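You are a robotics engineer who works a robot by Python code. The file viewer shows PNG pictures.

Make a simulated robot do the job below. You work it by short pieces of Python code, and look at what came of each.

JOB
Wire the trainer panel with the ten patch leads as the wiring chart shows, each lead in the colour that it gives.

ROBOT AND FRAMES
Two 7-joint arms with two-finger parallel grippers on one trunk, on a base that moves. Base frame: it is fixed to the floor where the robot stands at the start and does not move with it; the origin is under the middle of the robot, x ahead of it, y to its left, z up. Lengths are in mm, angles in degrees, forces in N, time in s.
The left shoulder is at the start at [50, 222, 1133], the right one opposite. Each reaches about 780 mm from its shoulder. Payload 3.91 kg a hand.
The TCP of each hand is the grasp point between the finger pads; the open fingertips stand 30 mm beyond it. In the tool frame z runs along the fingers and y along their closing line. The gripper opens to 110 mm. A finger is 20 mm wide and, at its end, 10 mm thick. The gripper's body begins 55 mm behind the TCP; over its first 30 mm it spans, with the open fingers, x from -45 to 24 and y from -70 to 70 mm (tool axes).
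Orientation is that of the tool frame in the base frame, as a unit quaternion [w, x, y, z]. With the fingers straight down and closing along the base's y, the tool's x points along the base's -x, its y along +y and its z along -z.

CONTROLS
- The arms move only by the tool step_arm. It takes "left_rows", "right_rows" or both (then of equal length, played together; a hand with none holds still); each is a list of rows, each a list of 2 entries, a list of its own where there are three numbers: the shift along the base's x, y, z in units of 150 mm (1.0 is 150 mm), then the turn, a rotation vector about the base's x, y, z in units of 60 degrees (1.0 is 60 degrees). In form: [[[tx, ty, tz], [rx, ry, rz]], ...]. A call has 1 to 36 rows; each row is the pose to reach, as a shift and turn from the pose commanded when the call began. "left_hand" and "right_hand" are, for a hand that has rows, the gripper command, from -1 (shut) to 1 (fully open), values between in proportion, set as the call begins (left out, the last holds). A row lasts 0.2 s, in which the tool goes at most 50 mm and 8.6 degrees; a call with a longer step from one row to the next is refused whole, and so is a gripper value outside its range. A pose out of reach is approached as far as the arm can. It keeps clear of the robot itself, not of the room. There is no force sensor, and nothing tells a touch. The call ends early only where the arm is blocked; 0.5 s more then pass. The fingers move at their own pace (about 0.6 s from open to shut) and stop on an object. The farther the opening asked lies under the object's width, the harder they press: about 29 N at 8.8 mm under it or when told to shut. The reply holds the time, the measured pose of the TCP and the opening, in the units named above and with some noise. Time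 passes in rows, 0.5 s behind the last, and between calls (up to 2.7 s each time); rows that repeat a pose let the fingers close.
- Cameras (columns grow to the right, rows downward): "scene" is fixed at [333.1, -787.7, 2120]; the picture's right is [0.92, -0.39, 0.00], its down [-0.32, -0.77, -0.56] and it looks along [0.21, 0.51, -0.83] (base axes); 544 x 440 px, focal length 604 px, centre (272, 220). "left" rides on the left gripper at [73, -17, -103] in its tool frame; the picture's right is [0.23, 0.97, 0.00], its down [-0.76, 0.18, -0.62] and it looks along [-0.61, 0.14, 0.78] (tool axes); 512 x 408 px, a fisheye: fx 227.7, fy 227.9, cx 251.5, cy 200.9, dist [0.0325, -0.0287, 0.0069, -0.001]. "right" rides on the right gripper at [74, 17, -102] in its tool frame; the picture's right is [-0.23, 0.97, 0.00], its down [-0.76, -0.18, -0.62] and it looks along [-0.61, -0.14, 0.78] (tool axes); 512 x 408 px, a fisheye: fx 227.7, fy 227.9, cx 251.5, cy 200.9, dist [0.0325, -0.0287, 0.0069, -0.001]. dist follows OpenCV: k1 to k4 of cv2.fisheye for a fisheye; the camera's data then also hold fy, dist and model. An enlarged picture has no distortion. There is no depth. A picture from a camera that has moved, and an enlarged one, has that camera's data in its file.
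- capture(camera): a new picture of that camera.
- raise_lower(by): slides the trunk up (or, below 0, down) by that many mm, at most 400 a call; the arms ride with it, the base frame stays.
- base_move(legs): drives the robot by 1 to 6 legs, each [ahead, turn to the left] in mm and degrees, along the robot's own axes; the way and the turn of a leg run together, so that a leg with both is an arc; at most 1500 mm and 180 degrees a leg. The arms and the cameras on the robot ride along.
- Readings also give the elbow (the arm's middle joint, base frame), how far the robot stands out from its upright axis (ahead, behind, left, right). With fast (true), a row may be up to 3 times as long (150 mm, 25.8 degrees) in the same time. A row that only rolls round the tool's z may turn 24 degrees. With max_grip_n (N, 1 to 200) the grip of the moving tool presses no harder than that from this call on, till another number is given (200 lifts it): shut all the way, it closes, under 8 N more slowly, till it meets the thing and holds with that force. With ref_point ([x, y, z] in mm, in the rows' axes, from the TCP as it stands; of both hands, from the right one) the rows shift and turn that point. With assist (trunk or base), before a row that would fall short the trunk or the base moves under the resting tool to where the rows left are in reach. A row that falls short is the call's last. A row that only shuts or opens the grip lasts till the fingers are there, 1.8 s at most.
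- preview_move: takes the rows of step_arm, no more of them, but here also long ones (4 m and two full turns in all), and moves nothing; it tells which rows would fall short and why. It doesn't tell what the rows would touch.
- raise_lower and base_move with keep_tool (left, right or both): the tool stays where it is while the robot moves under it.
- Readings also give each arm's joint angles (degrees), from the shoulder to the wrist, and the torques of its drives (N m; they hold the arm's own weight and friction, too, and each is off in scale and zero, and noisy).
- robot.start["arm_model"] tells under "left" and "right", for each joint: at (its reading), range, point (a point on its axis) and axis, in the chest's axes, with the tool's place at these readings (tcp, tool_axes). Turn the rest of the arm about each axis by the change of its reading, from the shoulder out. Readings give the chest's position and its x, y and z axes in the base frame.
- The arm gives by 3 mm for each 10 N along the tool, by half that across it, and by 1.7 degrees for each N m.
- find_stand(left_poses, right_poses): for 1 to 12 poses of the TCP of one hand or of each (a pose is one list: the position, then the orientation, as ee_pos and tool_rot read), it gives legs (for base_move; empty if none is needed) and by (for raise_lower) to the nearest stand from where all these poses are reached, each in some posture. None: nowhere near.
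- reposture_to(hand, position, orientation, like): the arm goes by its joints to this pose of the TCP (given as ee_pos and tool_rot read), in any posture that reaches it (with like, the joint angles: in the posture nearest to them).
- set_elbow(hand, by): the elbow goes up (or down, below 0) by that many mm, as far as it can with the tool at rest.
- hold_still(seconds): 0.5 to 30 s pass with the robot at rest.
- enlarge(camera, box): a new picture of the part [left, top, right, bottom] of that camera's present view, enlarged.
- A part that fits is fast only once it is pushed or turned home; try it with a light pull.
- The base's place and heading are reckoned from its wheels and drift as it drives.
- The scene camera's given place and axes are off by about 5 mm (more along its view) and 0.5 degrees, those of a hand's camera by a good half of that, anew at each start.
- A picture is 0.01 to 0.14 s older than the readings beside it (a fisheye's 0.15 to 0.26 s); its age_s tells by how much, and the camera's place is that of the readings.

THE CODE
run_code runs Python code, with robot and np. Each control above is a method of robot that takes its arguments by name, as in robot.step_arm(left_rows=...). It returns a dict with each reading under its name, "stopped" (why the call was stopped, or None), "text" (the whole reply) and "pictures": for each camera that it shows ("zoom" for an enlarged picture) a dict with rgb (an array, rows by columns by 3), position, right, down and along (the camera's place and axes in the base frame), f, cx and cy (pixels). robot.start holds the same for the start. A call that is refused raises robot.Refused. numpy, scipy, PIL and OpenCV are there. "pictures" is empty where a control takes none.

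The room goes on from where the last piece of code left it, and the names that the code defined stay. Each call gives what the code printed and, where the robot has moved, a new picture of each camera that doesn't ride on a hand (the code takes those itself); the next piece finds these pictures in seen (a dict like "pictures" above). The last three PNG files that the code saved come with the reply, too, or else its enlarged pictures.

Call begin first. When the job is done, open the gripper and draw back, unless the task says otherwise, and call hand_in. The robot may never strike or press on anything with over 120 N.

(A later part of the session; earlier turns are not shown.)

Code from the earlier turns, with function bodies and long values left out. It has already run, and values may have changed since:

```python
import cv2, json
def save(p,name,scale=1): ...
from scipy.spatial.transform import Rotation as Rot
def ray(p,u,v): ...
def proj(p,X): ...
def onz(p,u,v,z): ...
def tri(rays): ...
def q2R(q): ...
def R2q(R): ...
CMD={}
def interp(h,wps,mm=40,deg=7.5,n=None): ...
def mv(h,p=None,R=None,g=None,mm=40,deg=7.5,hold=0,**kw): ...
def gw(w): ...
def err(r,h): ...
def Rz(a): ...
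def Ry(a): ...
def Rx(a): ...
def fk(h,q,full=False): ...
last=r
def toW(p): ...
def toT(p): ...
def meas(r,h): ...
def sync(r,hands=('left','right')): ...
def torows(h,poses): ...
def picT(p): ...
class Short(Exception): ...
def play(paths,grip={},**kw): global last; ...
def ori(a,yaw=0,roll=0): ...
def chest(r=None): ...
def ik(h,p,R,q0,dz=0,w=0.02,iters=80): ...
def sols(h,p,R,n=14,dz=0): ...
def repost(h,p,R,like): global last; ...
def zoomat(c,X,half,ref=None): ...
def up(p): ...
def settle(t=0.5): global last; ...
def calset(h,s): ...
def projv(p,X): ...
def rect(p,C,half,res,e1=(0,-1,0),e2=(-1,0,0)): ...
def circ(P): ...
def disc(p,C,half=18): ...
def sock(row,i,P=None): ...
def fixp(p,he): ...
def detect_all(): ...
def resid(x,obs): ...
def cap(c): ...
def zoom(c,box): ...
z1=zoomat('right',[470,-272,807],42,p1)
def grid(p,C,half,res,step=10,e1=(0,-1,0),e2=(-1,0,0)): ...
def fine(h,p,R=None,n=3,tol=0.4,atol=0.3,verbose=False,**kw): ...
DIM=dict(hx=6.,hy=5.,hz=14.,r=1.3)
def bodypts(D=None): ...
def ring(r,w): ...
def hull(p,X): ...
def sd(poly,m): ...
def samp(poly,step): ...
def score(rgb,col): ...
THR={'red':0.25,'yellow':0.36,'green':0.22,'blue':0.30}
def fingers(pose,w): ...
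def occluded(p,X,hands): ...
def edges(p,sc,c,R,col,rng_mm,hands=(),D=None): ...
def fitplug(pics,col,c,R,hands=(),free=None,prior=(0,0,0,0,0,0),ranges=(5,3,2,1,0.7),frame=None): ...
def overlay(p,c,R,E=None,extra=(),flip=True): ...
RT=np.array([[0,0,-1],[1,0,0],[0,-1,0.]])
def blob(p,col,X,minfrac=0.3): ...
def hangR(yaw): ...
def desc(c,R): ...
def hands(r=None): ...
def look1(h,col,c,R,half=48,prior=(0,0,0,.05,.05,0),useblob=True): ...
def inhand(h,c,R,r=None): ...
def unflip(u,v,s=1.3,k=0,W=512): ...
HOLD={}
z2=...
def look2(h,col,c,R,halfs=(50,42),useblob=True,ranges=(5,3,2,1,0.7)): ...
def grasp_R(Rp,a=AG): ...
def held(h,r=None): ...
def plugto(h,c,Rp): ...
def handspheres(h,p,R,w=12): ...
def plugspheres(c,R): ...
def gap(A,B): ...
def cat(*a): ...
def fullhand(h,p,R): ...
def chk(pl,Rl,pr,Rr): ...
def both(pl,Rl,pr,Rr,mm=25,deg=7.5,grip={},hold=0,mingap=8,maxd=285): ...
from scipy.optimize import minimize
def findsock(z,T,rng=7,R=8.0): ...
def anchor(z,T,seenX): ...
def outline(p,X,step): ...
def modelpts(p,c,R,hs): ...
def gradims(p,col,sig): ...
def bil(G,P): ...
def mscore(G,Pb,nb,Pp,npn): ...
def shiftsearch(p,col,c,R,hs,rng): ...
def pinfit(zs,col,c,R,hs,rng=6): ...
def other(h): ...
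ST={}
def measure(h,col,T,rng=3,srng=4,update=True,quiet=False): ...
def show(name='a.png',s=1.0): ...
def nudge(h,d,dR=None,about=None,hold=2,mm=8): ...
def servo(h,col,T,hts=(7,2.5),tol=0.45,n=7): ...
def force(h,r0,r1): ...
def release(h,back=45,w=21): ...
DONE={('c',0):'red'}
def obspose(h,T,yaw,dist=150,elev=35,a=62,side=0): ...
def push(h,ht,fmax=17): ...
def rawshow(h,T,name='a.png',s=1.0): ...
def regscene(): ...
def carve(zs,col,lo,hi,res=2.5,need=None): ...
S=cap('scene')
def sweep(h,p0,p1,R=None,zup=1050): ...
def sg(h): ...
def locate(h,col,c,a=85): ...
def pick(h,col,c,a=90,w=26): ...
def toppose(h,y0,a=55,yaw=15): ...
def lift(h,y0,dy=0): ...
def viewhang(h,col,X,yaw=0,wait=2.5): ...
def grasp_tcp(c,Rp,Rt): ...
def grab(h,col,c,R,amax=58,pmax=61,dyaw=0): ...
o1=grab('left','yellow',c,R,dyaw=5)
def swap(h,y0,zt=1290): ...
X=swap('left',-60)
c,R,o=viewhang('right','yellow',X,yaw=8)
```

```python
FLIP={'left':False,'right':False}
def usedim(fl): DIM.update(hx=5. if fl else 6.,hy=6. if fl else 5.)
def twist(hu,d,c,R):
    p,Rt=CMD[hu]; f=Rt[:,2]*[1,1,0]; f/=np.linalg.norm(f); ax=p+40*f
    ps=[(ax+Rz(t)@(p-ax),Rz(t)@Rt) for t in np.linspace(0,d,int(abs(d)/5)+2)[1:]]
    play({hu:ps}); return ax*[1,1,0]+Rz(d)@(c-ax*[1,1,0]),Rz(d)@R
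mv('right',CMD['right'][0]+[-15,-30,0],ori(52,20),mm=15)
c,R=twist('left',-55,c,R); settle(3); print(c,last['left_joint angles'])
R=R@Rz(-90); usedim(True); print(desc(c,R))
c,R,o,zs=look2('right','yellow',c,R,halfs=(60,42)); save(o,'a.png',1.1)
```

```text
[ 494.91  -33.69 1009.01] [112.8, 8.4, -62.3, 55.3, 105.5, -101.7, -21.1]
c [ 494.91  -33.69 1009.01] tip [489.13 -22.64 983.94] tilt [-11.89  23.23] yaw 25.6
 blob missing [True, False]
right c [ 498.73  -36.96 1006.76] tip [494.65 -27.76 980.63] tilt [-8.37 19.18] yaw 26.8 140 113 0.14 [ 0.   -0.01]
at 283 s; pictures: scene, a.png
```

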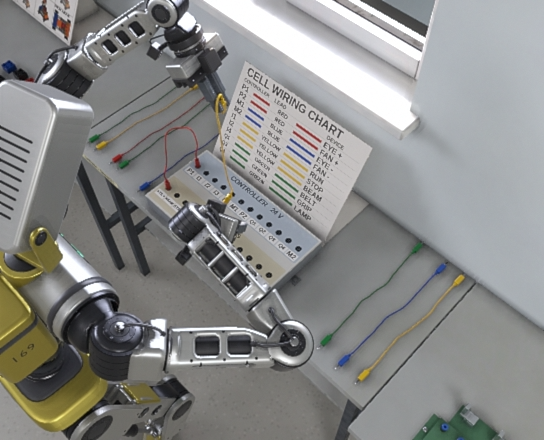

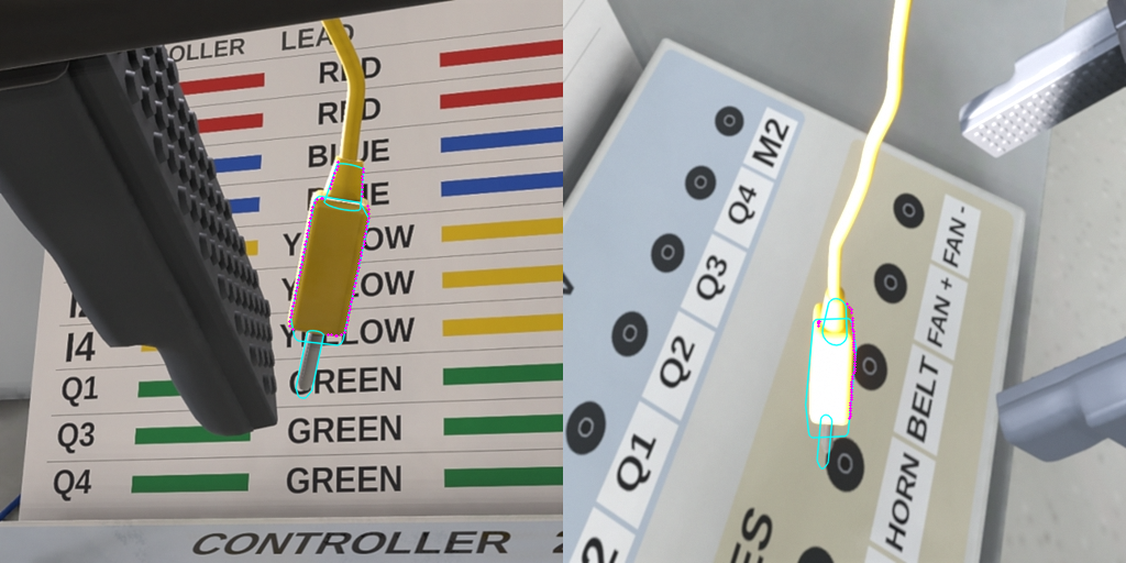

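```python
def score(rgb,col):
    f=cv2.GaussianBlur(rgb.astype(np.float32),(0,0),1.0); R,G,B=f[...,0],f[...,1],f[...,2]
    s={'red':R-np.maximum(G,B)-1.0*np.abs(G-B),'yellow':np.minimum(R,G*1.15)-B,'green':G-np.maximum(R,B*0.8),'blue':B-np.maximum(R,G*0.9)}[col]/(f.max(2)+25)
    top={'red':R,'yellow':np.minimum(R,G),'green':G,'blue':B}[col]
    return np.maximum(s,np.clip((top-240)/12,0,1)*THR[col]*1.4*(top>=f.max(2)-2))
c,R,o,zs=look2('right','yellow',c,R,halfs=(60,42))
o2=grab('right','yellow',c,R); FLIP['right']=True; save(np.hstack([o[:,512:],o2]),'a.png',0.9); print(last['right_joint angles'])
```

```text
blobs [ 499.12  -38.24 1007.74] [1.12, 1.12]
right c [ 498.06  -37.67 1008.16] tip [492.91 -29.06 982.01] tilt [-10.59  17.91] yaw 24.8 208 155 0.14 [ 0.08 -0.15]
 a 58 in hand [ 3.13 -1.14 25.03] e [-0.08 -0.97 -1.07] 94 78
 width 10.8
[66.2, 37.5, -55.7, 114.0, 72.6, -78.9, 48.6]
at 287 s; pictures: scene, a.png
```

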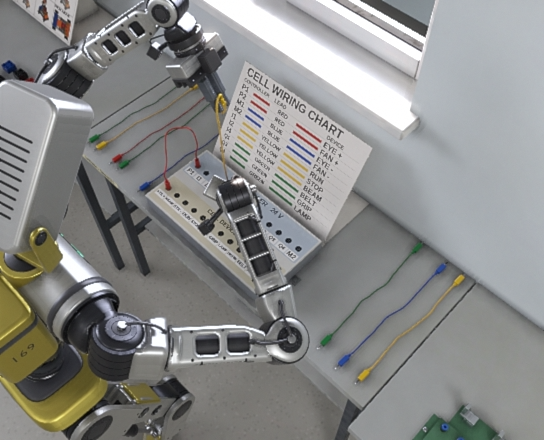

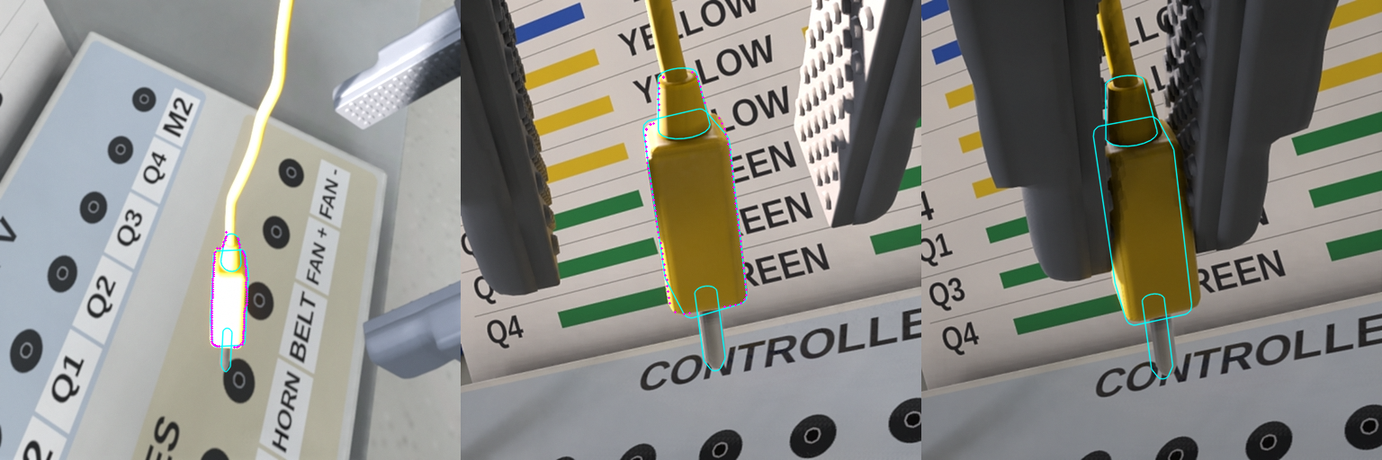

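```python
def PL(h,c,yaw): return plugto(h,c,hangR(yaw))
def shiftsearch(p,col,c,R,hs,rng,pen=0.0):
    Xb,nb,Xp,npn,k=modelpts(p,c,R,hs); G=gradims(p,col,max(1.3,k*0.25)); t=np.arange(-rng*k,rng*k+.1,max(1,rng*k/45))
    D=np.stack(np.meshgrid(t,t),-1).reshape(-1,1,2)
    s=mscore(G,projv(p,c+Xb@R.T)[None]+D,nb,projv(p,c+Xp@R.T)[None]+D,npn)-pen*(D[:,0]**2).sum(1)/k**2
    return D[s.argmax(),0],s.max()
def pinfit(zs,col,c,R,hs,rng=6):
    tip=c+28*R[:,2]; first=rng>3
    sh=[shiftsearch(zs[0],col,c,R,hs,rng if first else 1.2,0.1 if first else 4),shiftsearch(zs[1],col,c,R,hs,rng,0.1 if first else 0.8)]
    tip,e=tri([ray(z,*(projv(z,tip)+s[0])) for z,s in zip(zs,sh)])
    ep=np.cross(tip-zs[0]['position'],tip-zs[1]['position']); ep/=np.linalg.norm(ep)
    x=np.zeros(6); o,d=ray(zs[0],*(projv(zs[0],c+28*R[:,2])+sh[0][0])); x[5]=(o-tip)@ep+(d@ep)*((tip-o)@d)
    R0=R; t0=tip; wa=0.3 if first else 3
    def pose(x):
        R=R0@Rot.from_rotvec(np.radians([x[3]*2,x[4]*2,0])).as_matrix(); return t0+x[:3]-28*R[:,2],R
    for sgm in ((0.6,0.35,0.15) if first else (0.3,0.15)):
        c,R=pose(x); M=[modelpts(z,c,R,hs) for z in zs]; Gs=[gradims(z,col,max(1.0,m[4]*sgm)) for z,m in zip(zs,M)]
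        def f(x):
            c,R=pose(x)
            return -sum(mscore(G,projv(z,c+s*x[5]*ep+m[0]@R.T),m[1],projv(z,c+s*x[5]*ep+m[2]@R.T),m[3]) for z,m,G,s in zip(zs,M,Gs,(1,-1)))+wa*x[3]**2+3*wa*x[4]**2
        s=minimize(f,x,method='Nelder-Mead',options=dict(initial_simplex=x+np.vstack([np.zeros(6),np.eye(6)*sgm*1.5]),xatol=0.02,fatol=0.05,maxfev=900)); x=s.x
    c,R=pose(x); return c,R,dict(score=round(-s.fun),ep=round(x[5],2),e=e[0])
both(*PL('left',[480,110,1200],-55),*PL('right',[530,-30,1000],30),maxd=300)
both(*PL('left',[440,150,1050],-35),*PL('right',[585,50,960],55))
T=sock('c',1)+[0,0,1]
r=both(*PL('left',[438,122,928],-35),*PL('right',T+[0,0,43],60),mm=15); settle(1)
print(r['left_joint angles'],r['right_joint angles'])
save(np.hstack([up(cap('left')),up(cap('right'))]),'b.png',1.1)
usedim(FLIP['right']); T,off,R=measure('right','yellow',T,6,7); show('a.png',1.2)
```

```text
[74.1, 55.4, -83.5, 133.7, 55.7, -67.5, 46.9] [70.9, -4.6, -73.7, 56.8, 65.8, -62.3, -2.5]
sock [590.86 158.38 845.2 ] 0.24 [(0.58, 0.73), (0.55, 0.58)] off [ 0.55 -0.91 14.55] tilt [-2.08  0.48] 105 0.03 0.08
at 293 s; pictures: scene, b.png, a.png
```

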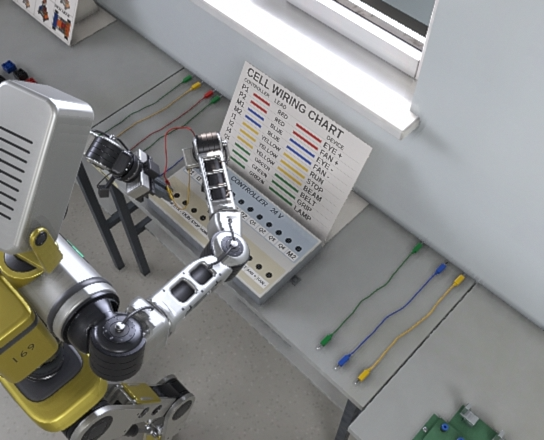

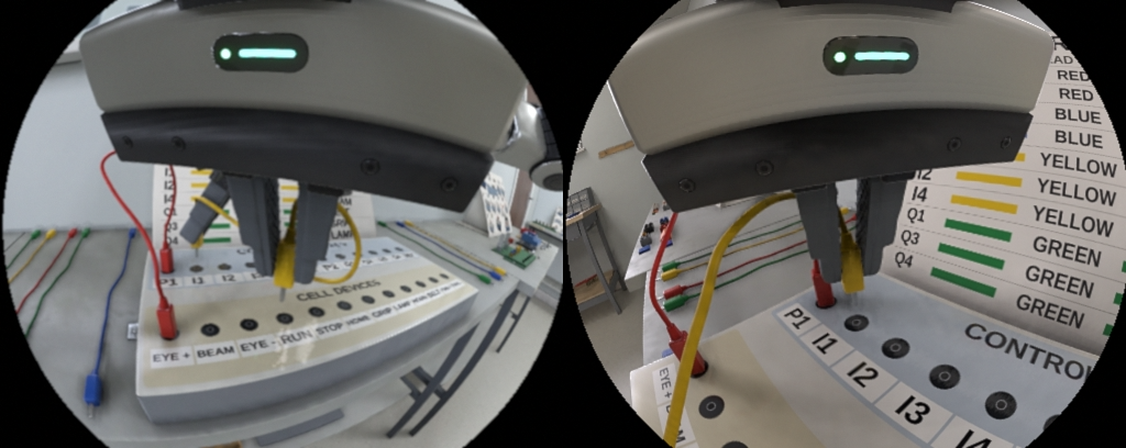

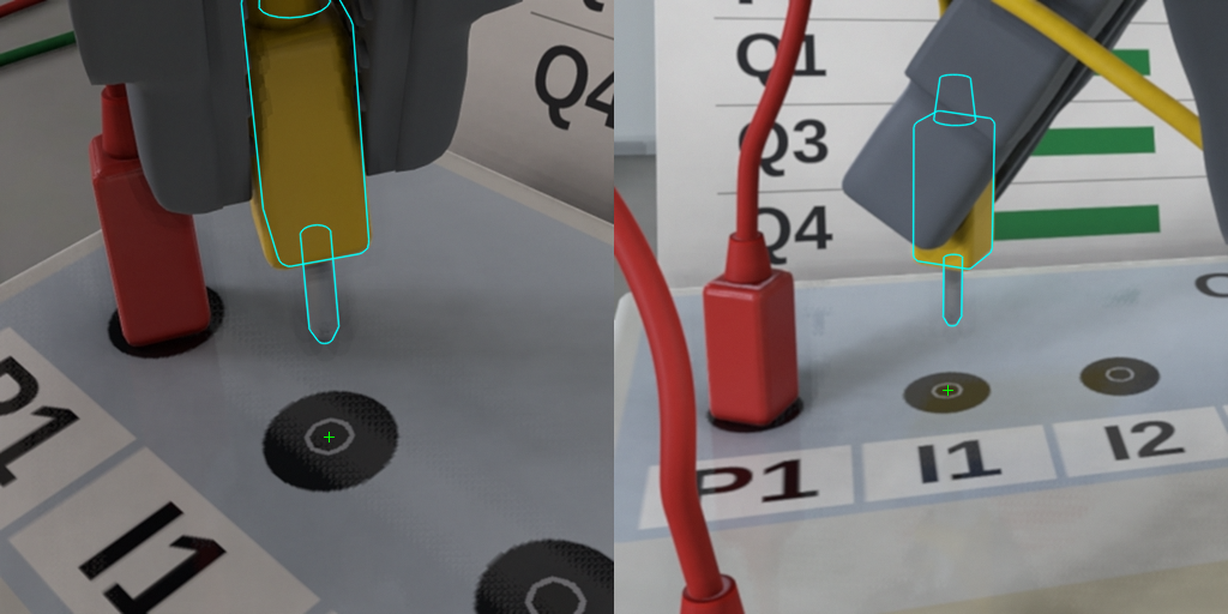

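```python
def servo(h,col,T,hts=(7,2.5),tol=0.55,n=8,first=True):
    usedim(FLIP[h])
    for it in range(n+len(hts)):
        f=first and it==0
        T,off,R=measure(h,col,T,rng=6 if f else 2.5,srng=7 if f else 4)
        ht=hts[min(it,len(hts)-1)]
        if ST['q']<0.6 or abs(ST['inf']['ep'])>0.9: print('poor view'); return T,False
        if it>=len(hts) and np.hypot(*off[:2])<tol and off[2]<ht+1.5: return T,True
        dR=None; rv=np.cross(R[:,2],[0,0,-1])
        if it<1 and np.linalg.norm(rv)>np.radians(1.0): dR=Rot.from_rotvec(rv).as_matrix()
        d=np.array([0,0,ht])-off
        if it>=len(hts):
            d[:2]*=0.8
            if abs(d[2])<1.0: d[2]=0
        nudge(h,d,dR,T+off)
    return T,False
def insert(h,col,T,first=True,**k):
    T,ok=servo(h,col,T,first=first,**k)
    o=np.hstack([overlay(z,ST['c'],ST['R'],None,[ST['T']]) for z in ST['Z']])
    if not ok: save(o,'a.png',1.2); return T,False
    ok=push(h,ST['off'][2])
    o2=np.hstack([up(zoomat(h,T+[0,0,12],48)),up(zoomat(other(h),T+[0,0,12],42))])
    save(np.hstack([o,o2]),'a.png',0.75); return T,ok
T,ok=insert('right','yellow',T,first=False)
```

```text
sock [590.8  158.37 845.17] 0.24 [(0.62, 0.69), (0.59, 0.54)] off [ 0.59 -0.88 14.55] tilt [-2.15  0.51] 107 -0.01 0.02
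sock [588.19 158.56 847.05] 0.1 [(0.56, 0.73), (0.55, 0.58)] off [0.49 0.22 6.1 ] tilt [0.44 0.01] 94 0.04 0.07
sock [588.85 158.43 846.22] 0.38 [(0.53, 0.81), (0.55, 0.57)] off [-0.29 -0.24  3.12] tilt [ 0.47 -0.01] 77 -0.01 0.07
4:3.2/3N 7:4.9/4N 10:7.3/4N 13:10.0/7N 16:11.2/8N 19:14.0/8N 22:14.1/12N 25:14.1/17N 28:14.4/19N lat [0.78 1.08] [-4.47 -1.29] OK
at 303 s; pictures: scene, a.png
```

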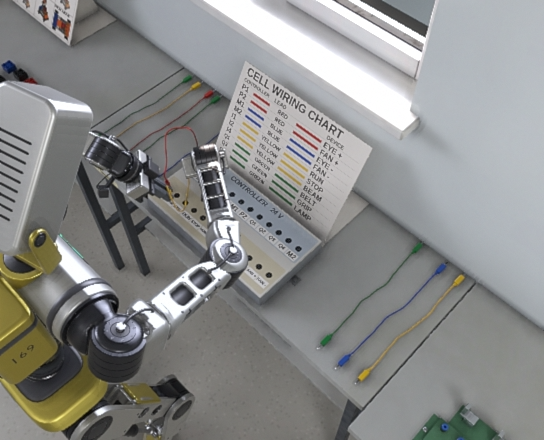

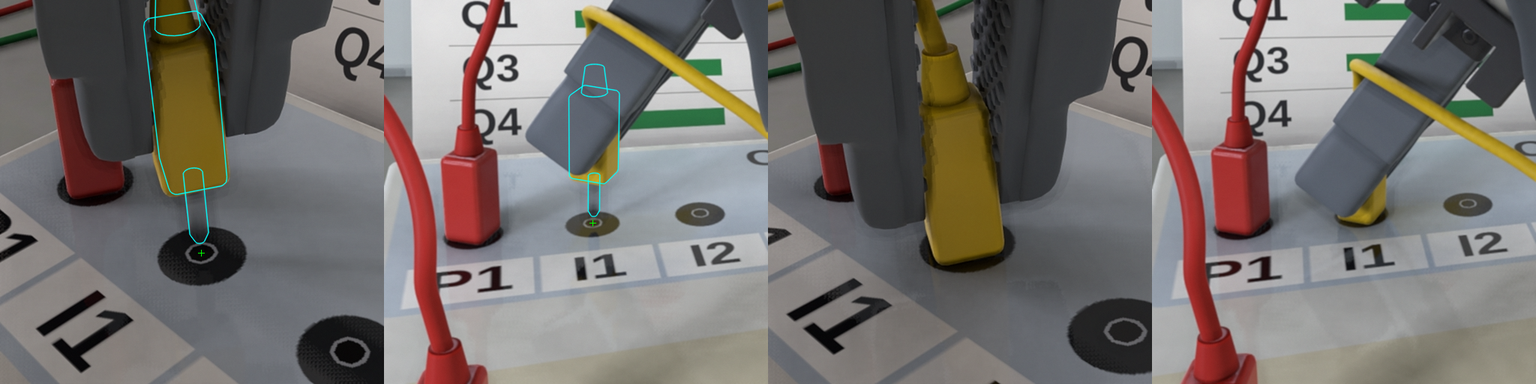

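```python
release('right',back=60); DONE[('c',1)]='yellow'
T=sock('d',3)+[0,0,1]
Rr=obspose('right',T,75,dist=255,elev=35)
mv('right',CMD['right'][0]+[0,-60,10],mm=15); mv('right',Rr[0]+[20,-30,10],Rr[1],mm=20); mv('right',*Rr,g=gw(90),mm=20)
both(*PL('left',T+[-10,10,70],-15),*Rr,mm=15)
both(*PL('left',T+[0,0,43],-15),*Rr,mm=15); settle(0.5)
save(np.hstack([up(cap('left')),up(cap('right'))]),'b.png',1.1)
usedim(FLIP['left']); T,off,R=measure('left','yellow',T,6,7); show('a.png',1.0)
```

```text
sock [485.81  90.4  846.05] 0.45 [(0.67, 0.75), (0.58, 0.74)] off [ 5.8  -1.38 14.65] tilt [-0.38 -0.04] 75 -0.15 0.11
at 314 s; pictures: scene, b.png, a.png
```

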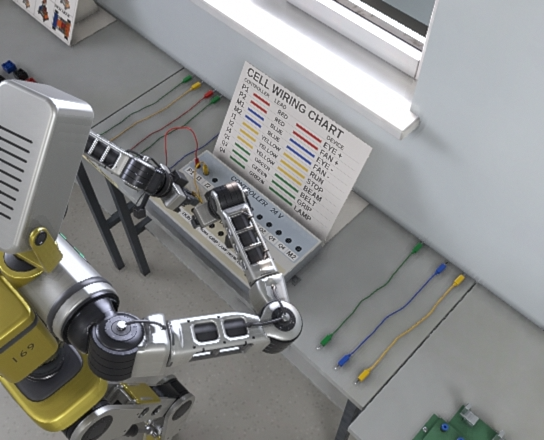

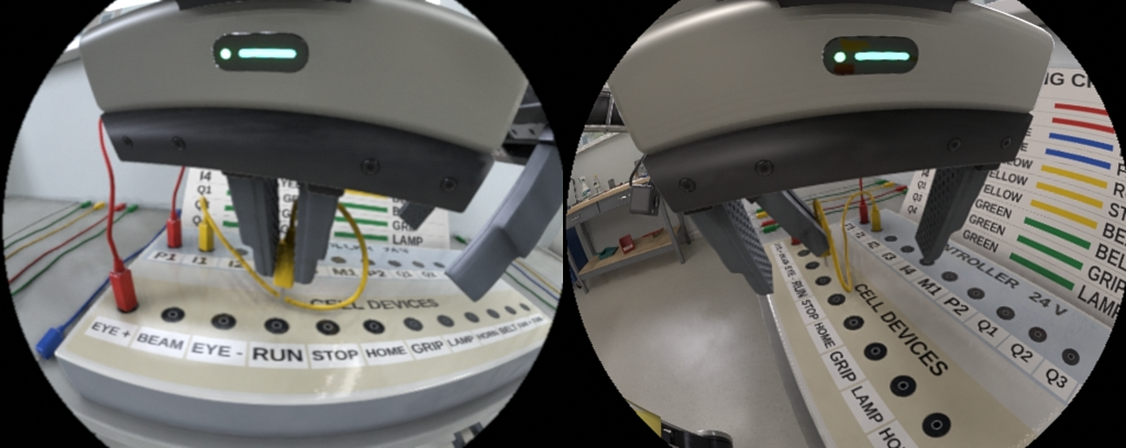

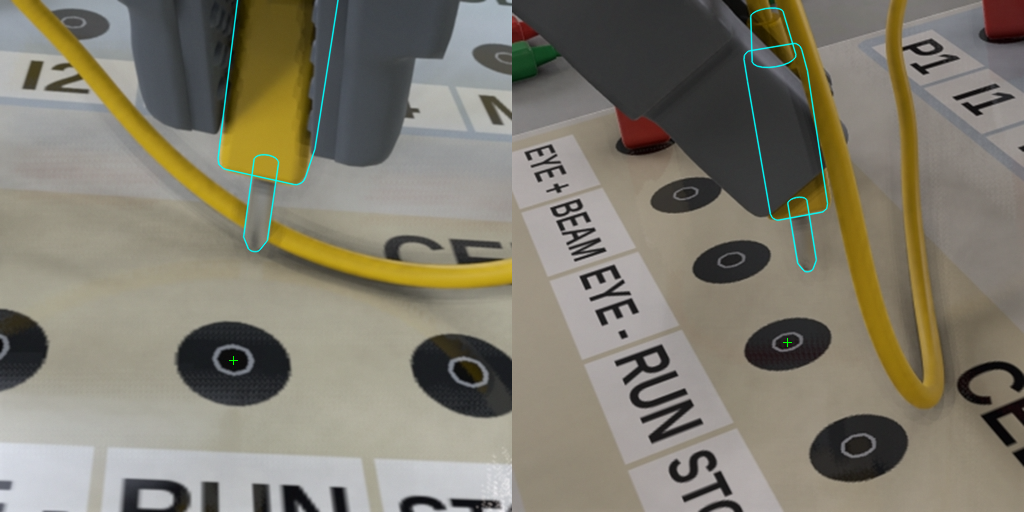

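```python
T,ok=insert('left','yellow',T,first=False)
if ok:
    release('left'); DONE[('d',3)]='yellow'
    mv('left',[410,130,960],ori(55,-15),g=gw(80),mm=20); mv('right',[450,-120,980],ori(62,60)); settle(1)
    save(np.hstack([up(cap('left')),up(cap('right'))]),'b.png',1.1)
    save(zoomat('scene',[540,120,880],45,S),'c.png',1.3)
```

```text
sock [485.86  90.48 846.01] 0.49 [(0.66, 0.77), (0.56, 0.75)] off [ 5.79 -1.47 14.72] tilt [-0.32 -0.09] 74 -0.14 0.13
sock [485.53  89.86 846.06] 0.11 [(0.65, 0.73), (0.59, 0.72)] off [-0.06 -0.4   7.11] tilt [-1.5   0.39] 72 -0.47 0.14
sock [485.6   91.47 844.49] 0.33 [(0.58, 0.76), (0.52, 0.73)] off [ 0.63 -2.6   5.  ] tilt [-1.44 -0.11] 39 0.19 0.35
sock [485.55  90.57 845.19] 0.25 [(0.6, 0.68), (0.39, 0.75)] off [0.53 3.06 0.44] tilt [-0.73  0.62] 72 -0.35 0.41
sock [486.1   91.66 845.18] 0.42 [(0.62, 0.68), (0.48, 0.7)] off [-0.24 -0.    1.83] tilt [-0.96  0.45] 40 -0.33 0.46
4:3.8/2N 7:7.6/4N 10:7.4/6N 13:9.7/8N 16:13.8/9N 19:14.5/10N 22:14.6/17N lat [-0.96  0.3 ] [ 2.02 -3.72] OK
at 329 s; pictures: scene, a.png, b.png, c.png
```

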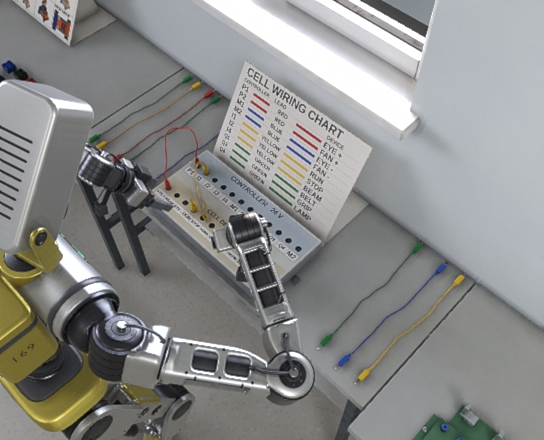

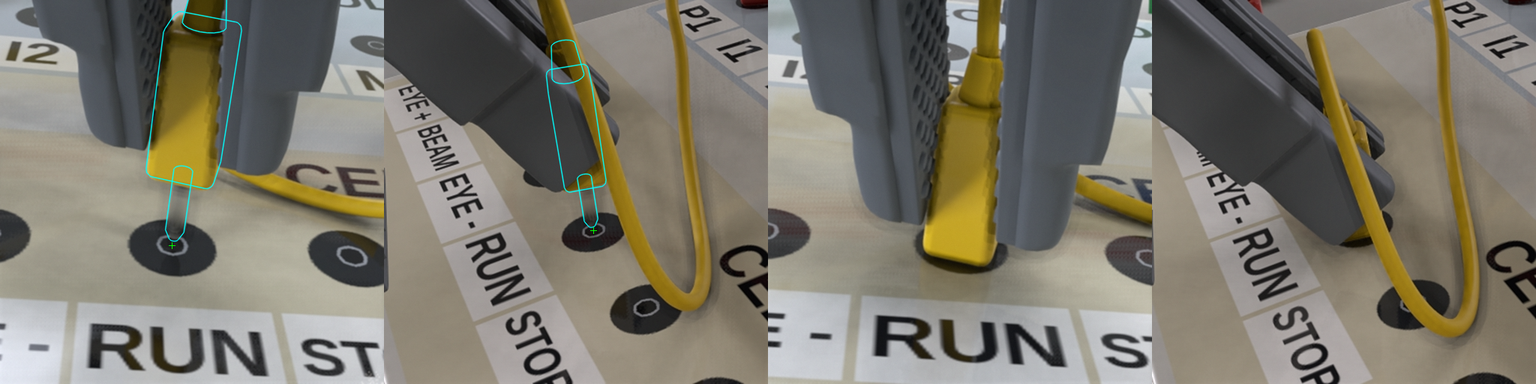

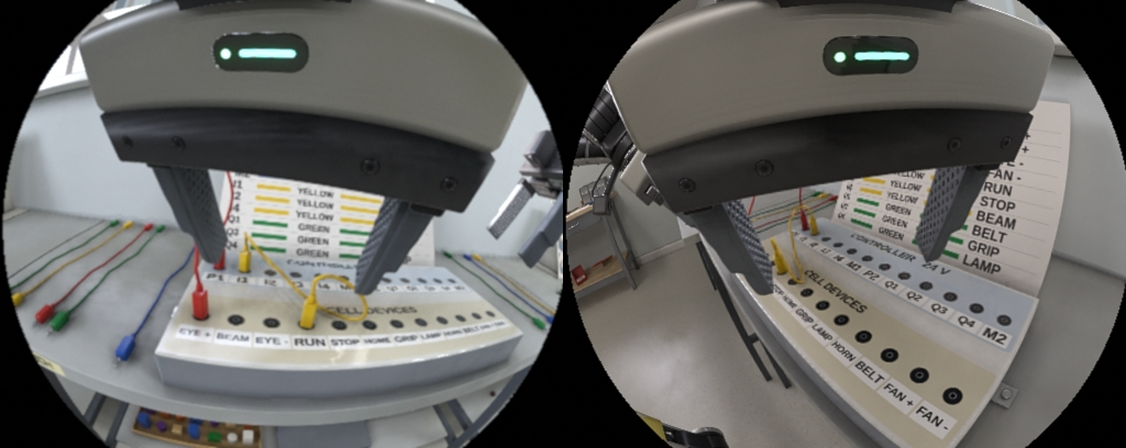

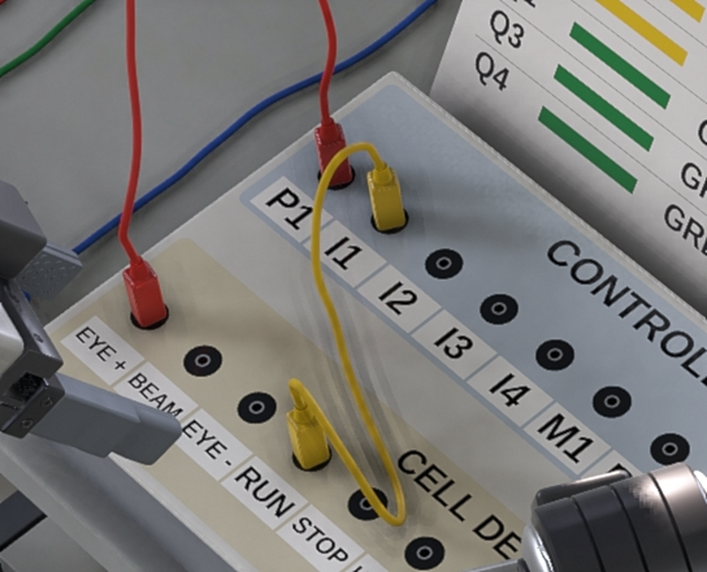

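```python
mv('left',[400,300,1000],ori(60,-10))
def shove(h,pts,R,zup=960):
    P=[np.array(p,float)-30*R[:,2] for p in pts]
    mv(h,[*CMD[h][0][:2],max(zup,CMD[h][0][2])],g=-1); mv(h,[*P[0][:2],zup],R); sync(last,[h]); mv(h,P[0]+[0,0,15],mm=20); mv(h,P[0],mm=8)
    for p in P[1:]: mv(h,p,mm=10)
    d=P[-2]-P[-1]; d/=np.linalg.norm(d); mv(h,P[-1]+12*d+[0,0,5],mm=10); mv(h,[*CMD[h][0][:2],zup],mm=20)
shove('right',[[482,8,853],[520,35,853],[548,78,853]],ori(78,45))
mv('right',[450,-150,1000],ori(62,50)); settle(0.5)
save(zoomat('scene',[540,120,880],45,S),'c.png',1.3)
```

```text
at 341 s; pictures: scene, c.png
```

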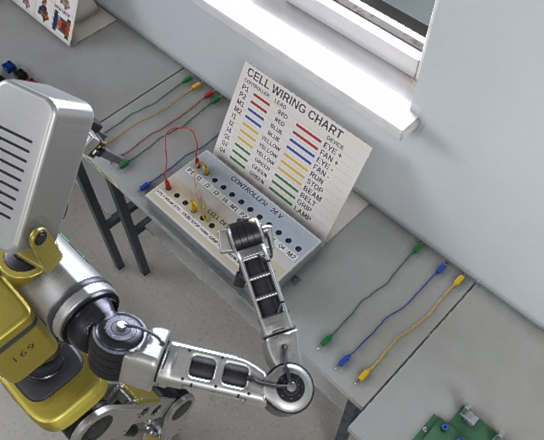

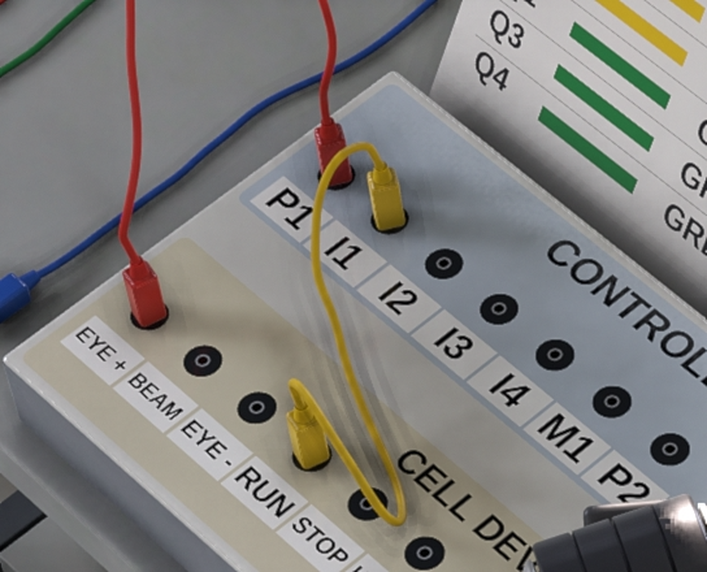

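```python
mv('left',[420,80,950],ori(60,-5),g=1); settle(0.5)
zsx=zoomat('scene',[540,120,880],45,S); zl=zoomat('left',[520,80,870],85); zr=zoomat('right',[520,80,870],42)
save(np.hstack([up(zl),up(zr)]),'a.png',1.1)
for z in (855,865,875): print(onz(zsx,402/1.3,521/1.3,z))
V=carve([zsx,zl],'yellow',[440,-20,846],[610,200,930],res=2)
for y in range(10,170,10):
    v=V[np.abs(V[:,1]-y)<1.1]
    if len(v): print(y,[(int(a[:,0].mean()),int(a[:,2].mean())) for a in [v[(v[:,2]>=z)&(v[:,2]<z+12)] for z in range(846,930,12)] if len(a)])
```

```text
[486.63  34.45 855.  ]
[482.81  28.85 865.  ]
[479.    23.25 875.  ]
30 [(486, 856), (488, 858)]
40 [(488, 851), (485, 863), (482, 874), (475, 883)]
50 [(491, 851), (482, 860), (493, 876), (482, 886), (466, 898), (454, 906)]
60 [(496, 850), (485, 861), (499, 878), (491, 887), (471, 899), (461, 907)]
70 [(503, 851), (486, 863), (474, 874), (492, 886), (480, 899), (468, 908)]
80 [(509, 851), (493, 863), (480, 874), (493, 886), (485, 899), (476, 907)]
90 [(495, 850), (493, 862), (491, 875), (492, 886), (484, 898)]
100 [(501, 850), (500, 862), (504, 874), (489, 885)]
110 [(523, 865), (521, 874), (520, 883)]
120 [(532, 868), (527, 875), (524, 885), (570, 928)]
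130 [(533, 878), (530, 887), (528, 895), (571, 928)]
140 [(575, 864), (550, 874), (538, 887), (539, 898), (537, 906)]
150 [(586, 851), (576, 863), (567, 874), (555, 886), (551, 899), (554, 908)]
160 [(590, 851), (589, 863), (585, 874), (578, 887), (572, 898), (566, 906)]
at 344 s; pictures: scene, a.png
```

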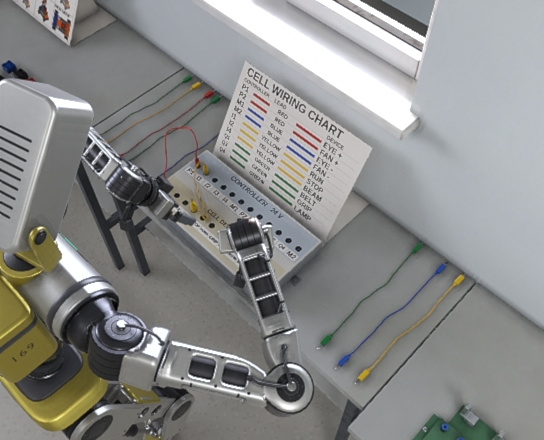

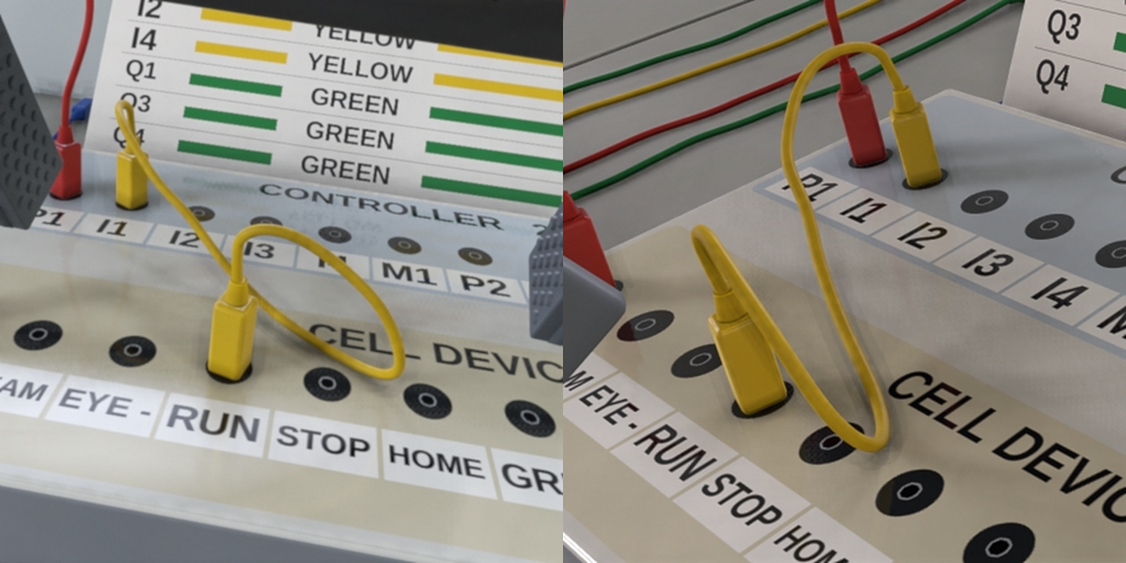

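```python
shove('left',[[450,44,853],[520,44,853],[545,52,853],[552,80,853]],ori(72,-5),zup=980)
mv('left',[400,280,1000],ori(60,-10)); settle(0.5)
save(zoomat('scene',[540,120,880],45,S),'c.png',1.3)
```

```text
at 356 s; pictures: scene, c.png
```

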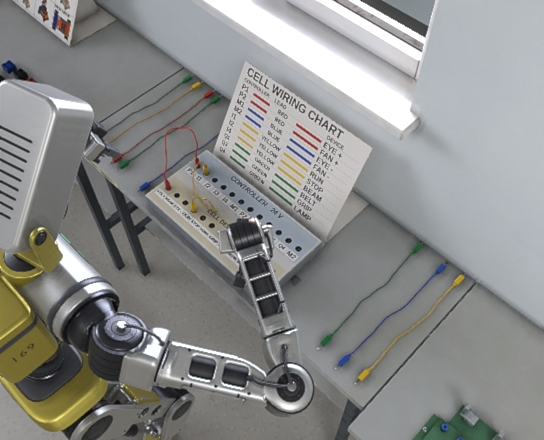

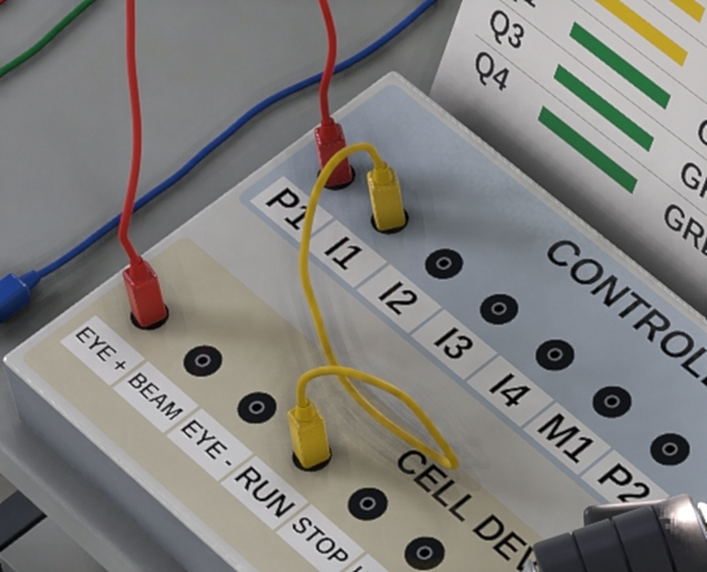

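```python
def stage1(h,col,c0,y0,dy=0,a=90,w=26):
    usedim(False); FLIP.update(left=False,right=False)
    pick(h,col,c0,a,w); lift(h,y0,dy); return stage1b(h,col,y0)
def stage1b(h,col,y0):
    o=other(h); s=sg(h)
    c,R,im=viewhang(o,col,[549,y0-s*10,985],yaw=-s*10)
    yaw=np.degrees(np.arctan2(-R[0,0],R[1,0]))
    im2=grab(o,col,c,R,dyaw=np.clip(yaw,-6,6)); save(np.hstack([im[:,512:],im2]),'b.png',0.8)
def stage2(h,col,y0):
    """h holds the good grip"""
    o=other(h); s=sg(h); usedim(False)
    X=swap(h,y0); X=np.array([512,y0+s*2,1010.])
    c,R,im=viewhang(o,col,X,yaw=s*8); save(im,'a.png',0.9)
    return c,R
def stage3(h,col,c,R,tw=None):
    o=other(h); s=sg(h); f=R[:,0]@Rz(90); f[2]=0; f/=np.linalg.norm(f); along=np.degrees(np.arcsin(R[:,2]@f)); print('tilt along',along)
    if tw or (tw is None and along<-9):
        mv(o,CMD[o][0]+[-15,-s*25,0],ori(52,s*20),mm=15)
        c,R=twist(h,-s*55,c,R); settle(3); R=R@Rz(-s*90); usedim(True); FLIP[o]=True
        c,R,im,zs=look2(o,col,c,R,halfs=(60,42))
    else: c,R,im,zs=look2(o,col,c,R,halfs=(60,42))
    im2=grab(o,col,c,R); save(np.hstack([im[:,512:],im2]),'b.png',0.8)
mv('right',[460,-400,980],ori(75,0))
stage1('right','yellow',[475,-493,805],-70,dy=0)
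```

```text
lying [ 469.2  -496.26  805.3 ] yaw -2.0 102 100
 again [ 469.26 -496.43  805.3 ] 93 91
 width 10.8 [ 0.42 -1.02  0.4 ]
 blobs [551.9  -61.66 981.59] [0.2, 0.2]
left c [552.43 -61.19 980.21] tip [550.21 -62.05 952.31] tilt [-4.55 -1.77] yaw 16.0 174 133 0.15 [-0.01 -0.09]
 a 56 in hand [-0.7  -0.45 24.36] e [-3.98 -0.49 -1.68] 98 78
 a 56 in hand [ 1.31 -0.27 24.53] e [-1.82 -0.31 -1.61] 99 72
 width 11.0
at 384 s; pictures: scene, a.png, b.png
```

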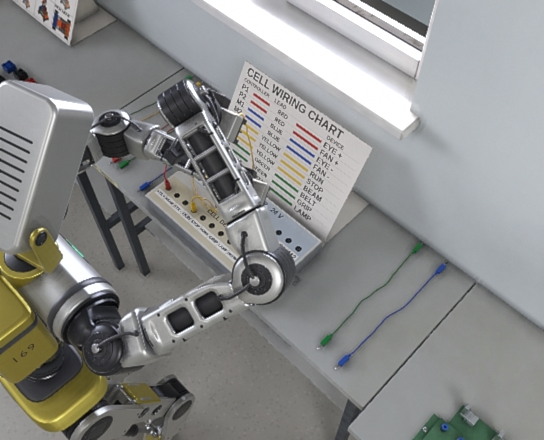

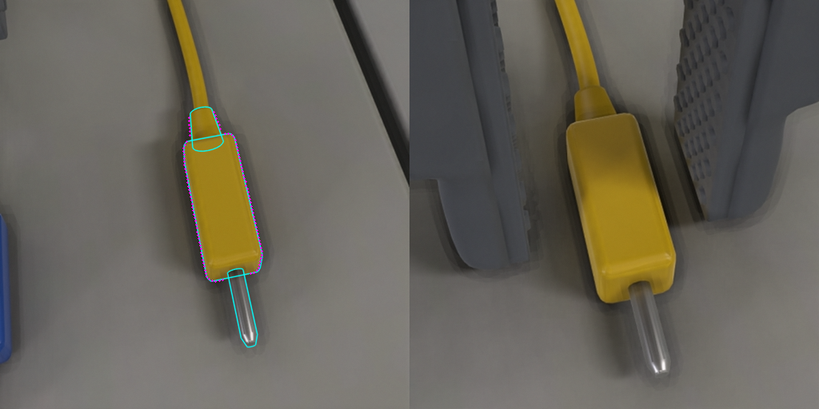

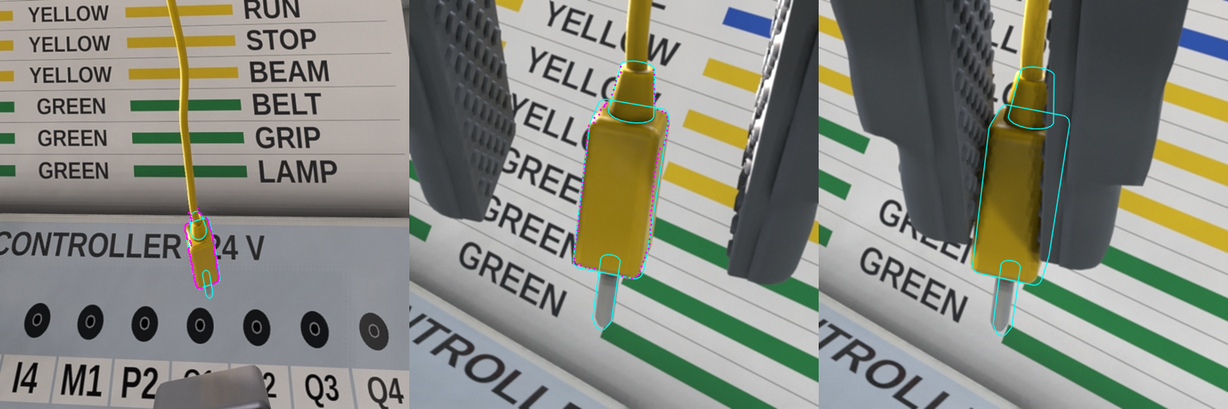

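```python
c,R=stage2('left','yellow',-70)
stage3('left','yellow',c,R)
```

```text
[59.4, 34.1, -87.4, 124.7, -25.8, -85.0, 87.2] [ 309.82 -366.1  1027.3 ]
 blobs [ 503.12  -77.73 1008.57] [1.43, 1.43]
right c [ 501.44  -76.35 1009.12] tip [488.77 -74.86 984.2 ] tilt [-26.92   3.05] yaw 11.5 175 109 0.16 [-0.01 -0.09]
tilt along -25.653552041918953
 blobs [ 497.85  -47.09 1005.7 ] [0.7, 0.7]
right c [ 497.23  -46.86 1005.96] tip [492.07 -37.84 979.96] tilt [-10.63  18.8 ] yaw 27.1 206 153 0.15 [ 0.11 -0.13]
 a 58 in hand [ 4.19  2.93 24.28] e [ 1.12  2.86 -1.83] 94 77
 a 58 in hand [ 1.68 -2.14 28.37] e [-1.44 -2.16  2.3 ] 85 70
 a 58 in hand [ 3.08  1.21 25.3 ] e [-0.12  1.19 -0.72] 86 68
 width 10.8
at 411 s; pictures: scene, a.png, b.png
```

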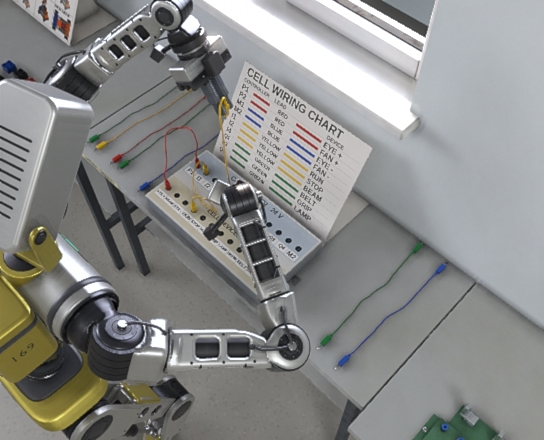

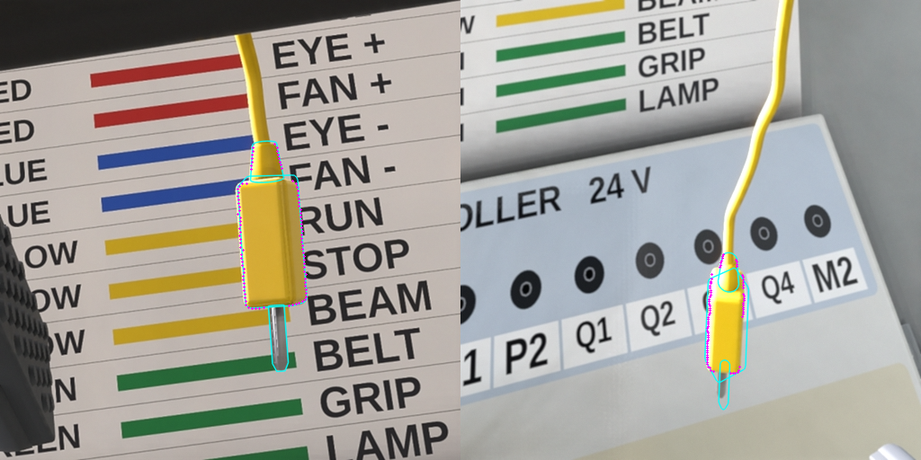

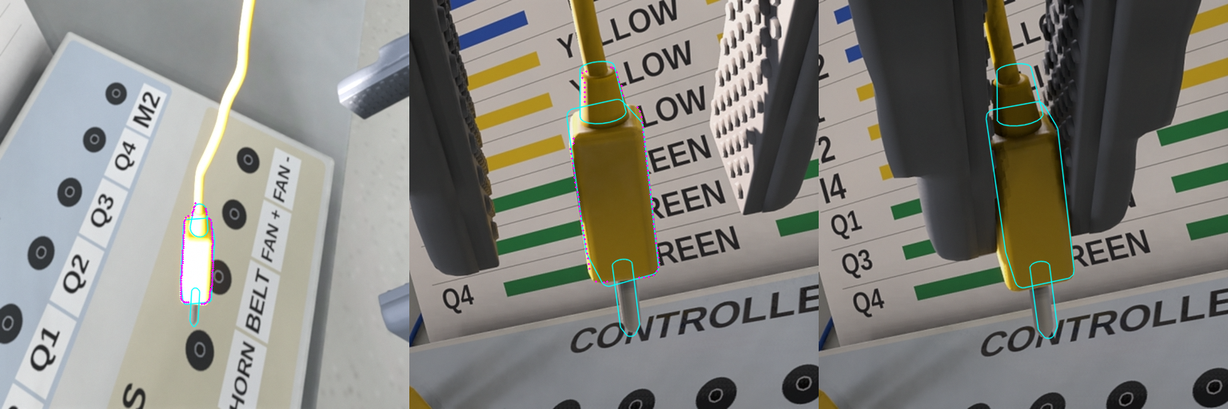

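```python
for hx,hy,rr_ in [(6,5,1.3),(6,5.5,1.3),(6,6,1.3),(6,6,1.8),(6,5.5,1.8),(6,6,2.2)]:
    DIM.update(hx=hx,hy=hy,r=rr_)
    c_,R_,inf=fitplug([z1,z2],'red',[460,-270,805],RT,prior=(0,0,0,0,0,5)); print(hx,hy,rr_,c_,inf['inl'],inf['n'],inf['rms'],inf['x'][3:])
DIM.update(r=1.3)
def toC(i,col,y0,lp=None,lyaw=-35,ryaw=60):
    T=sock('c',i)+[0,0,1]; y=T[1]
    both(*PL('left',[475,min(y0+150,y+20),1200],-55),*PL('right',[530,y0+20,1000],30),maxd=300)
    both(*PL('left',[435,y-10,1050],-35),*PL('right',[585,min(y0+110,y-50),970],min(ryaw,55)))
    both(*PL('left',lp if lp is not None else [438,y-36,930],lyaw),*PL('right',T+[0,0,75],ryaw),mm=20)
    mv('right',*PL('right',T+[0,0,43],ryaw),mm=12); settle(0.7)
    save(np.hstack([up(cap('left')),up(cap('right'))]),'b.png',1.0)
    usedim(FLIP['right']); T,off,R=measure('right',col,T,6,7); show('a.png',1.0); return T
T=toC(2,'yellow',-70)
```

```text
6 5 1.3 [ 458.69 -269.85  808.57] 103 104 0.08 [-8.49 -0.17  0.    0.03  0.  ]
6 5.5 1.3 [ 458.79 -269.85  808.01] 103 105 0.08 [-8.49 -0.16  0.    0.04  0.  ]
6 6 1.3 [ 458.84 -269.85  807.58] 104 106 0.08 [-8.97 -0.15  0.    0.04  0.  ]
6 6 1.8 [ 458.71 -269.85  808.37] 102 102 0.06 [-8.37 -0.15 -0.    0.03  0.  ]
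6 5.5 1.8 [ 458.71 -269.85  808.6 ] 103 103 0.06 [-7.33 -0.15 -0.    0.03  0.  ]
6 6 2.2 [ 458.64 -269.84  809.2 ] 101 101 0.05 [-5.44 -0.12 -0.    0.02  0.  ]
sock [588.68 125.71 846.19] 0.25 [(0.52, 0.71), (0.33, 0.52)] off [ 0.66 -1.02 15.11] tilt [0.38 2.76] 93 0.01 0.04
at 418 s; pictures: scene, b.png, a.png
```

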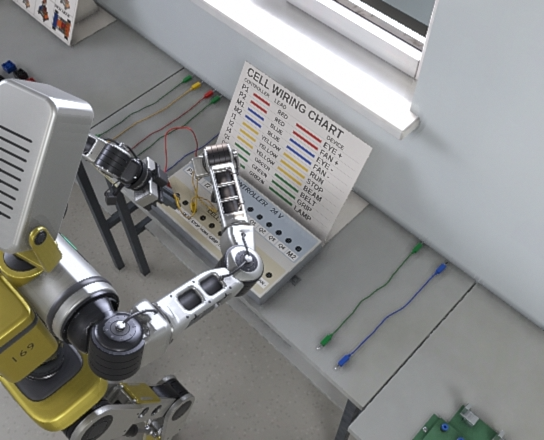

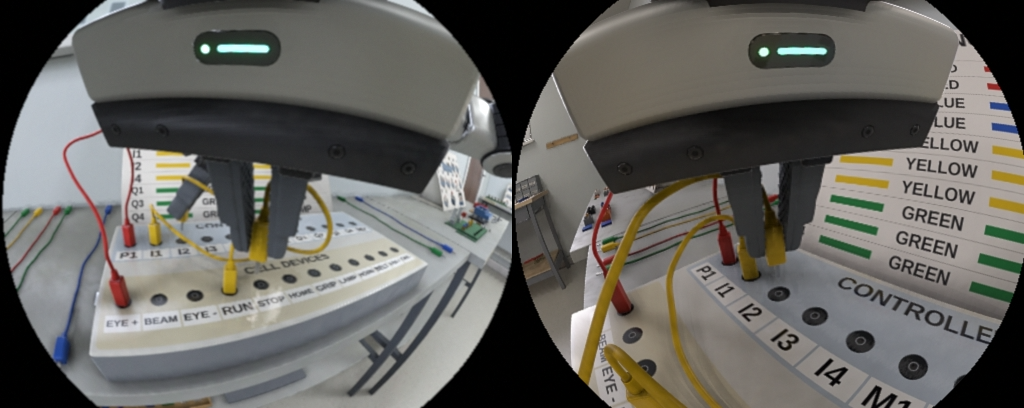

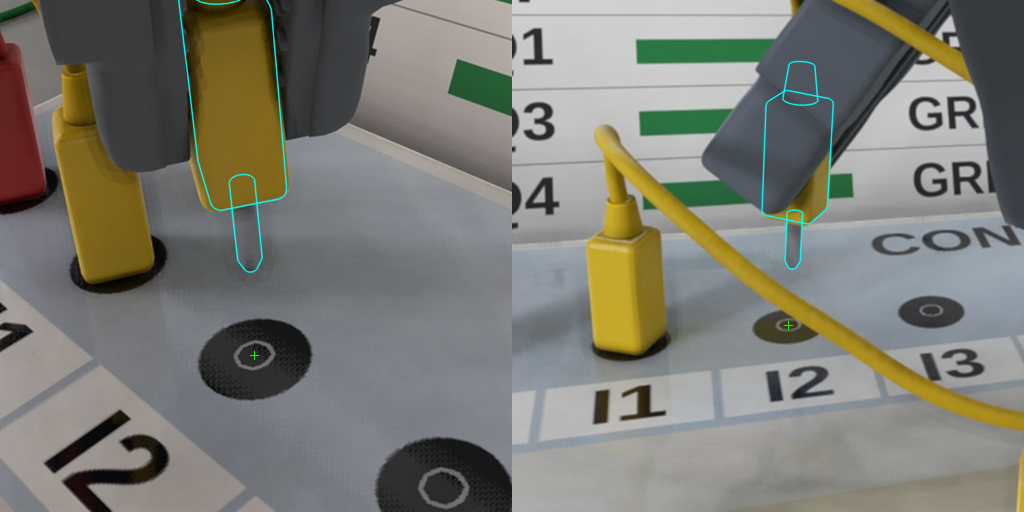

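```python
def usedim(fl): DIM.update(hx=6.,hy=6.,r=1.5)
usedim(0)
mv('left',CMD['left'][0]+[5,-15,45],mm=15); settle(0.5)
T,ok=insert('right','yellow',T,first=True)
```

```text
sock [588.3  125.35 846.94] 0.06 [(0.54, 0.71), (0.63, 0.63)] off [ 0.84 -0.98 15.17] tilt [1.72 1.5 ] 83 0.13 0.19
sock [588.42 125.14 846.65] 0.3 [(0.49, 0.75), (0.63, 0.63)] off [ 1.19 -0.5   6.46] tilt [ 0.45 -0.15] 98 0.13 0.18
sock [590.43 125.22 845.47] 0.05 [(0.52, 0.78), (0.6, 0.63)] off [-0.93  0.37  3.95] tilt [0.13 0.77] 65 0.2 0.57
sock [589.13 125.26 846.55] 0.01 [(0.54, 0.71), (0.59, 0.6)] off [3.11 0.38 0.57] tilt [0.12 0.22] 26 -0.23 0.15
sock [589.95 125.18 845.58] 0.17 [(0.55, 0.71), (0.61, 0.55)] off [-2.05 -0.31  3.48] tilt [0.34 0.42] 84 0.1 0.86
sock [591.48 125.14 844.6 ] 0.02 [(0.54, 0.76), (0.58, 0.65)] off [-4.91 -0.66  5.26] tilt [0.47 0.21] 39 1.25 0.65
poor view
at 424 s; pictures: scene, a.png
```

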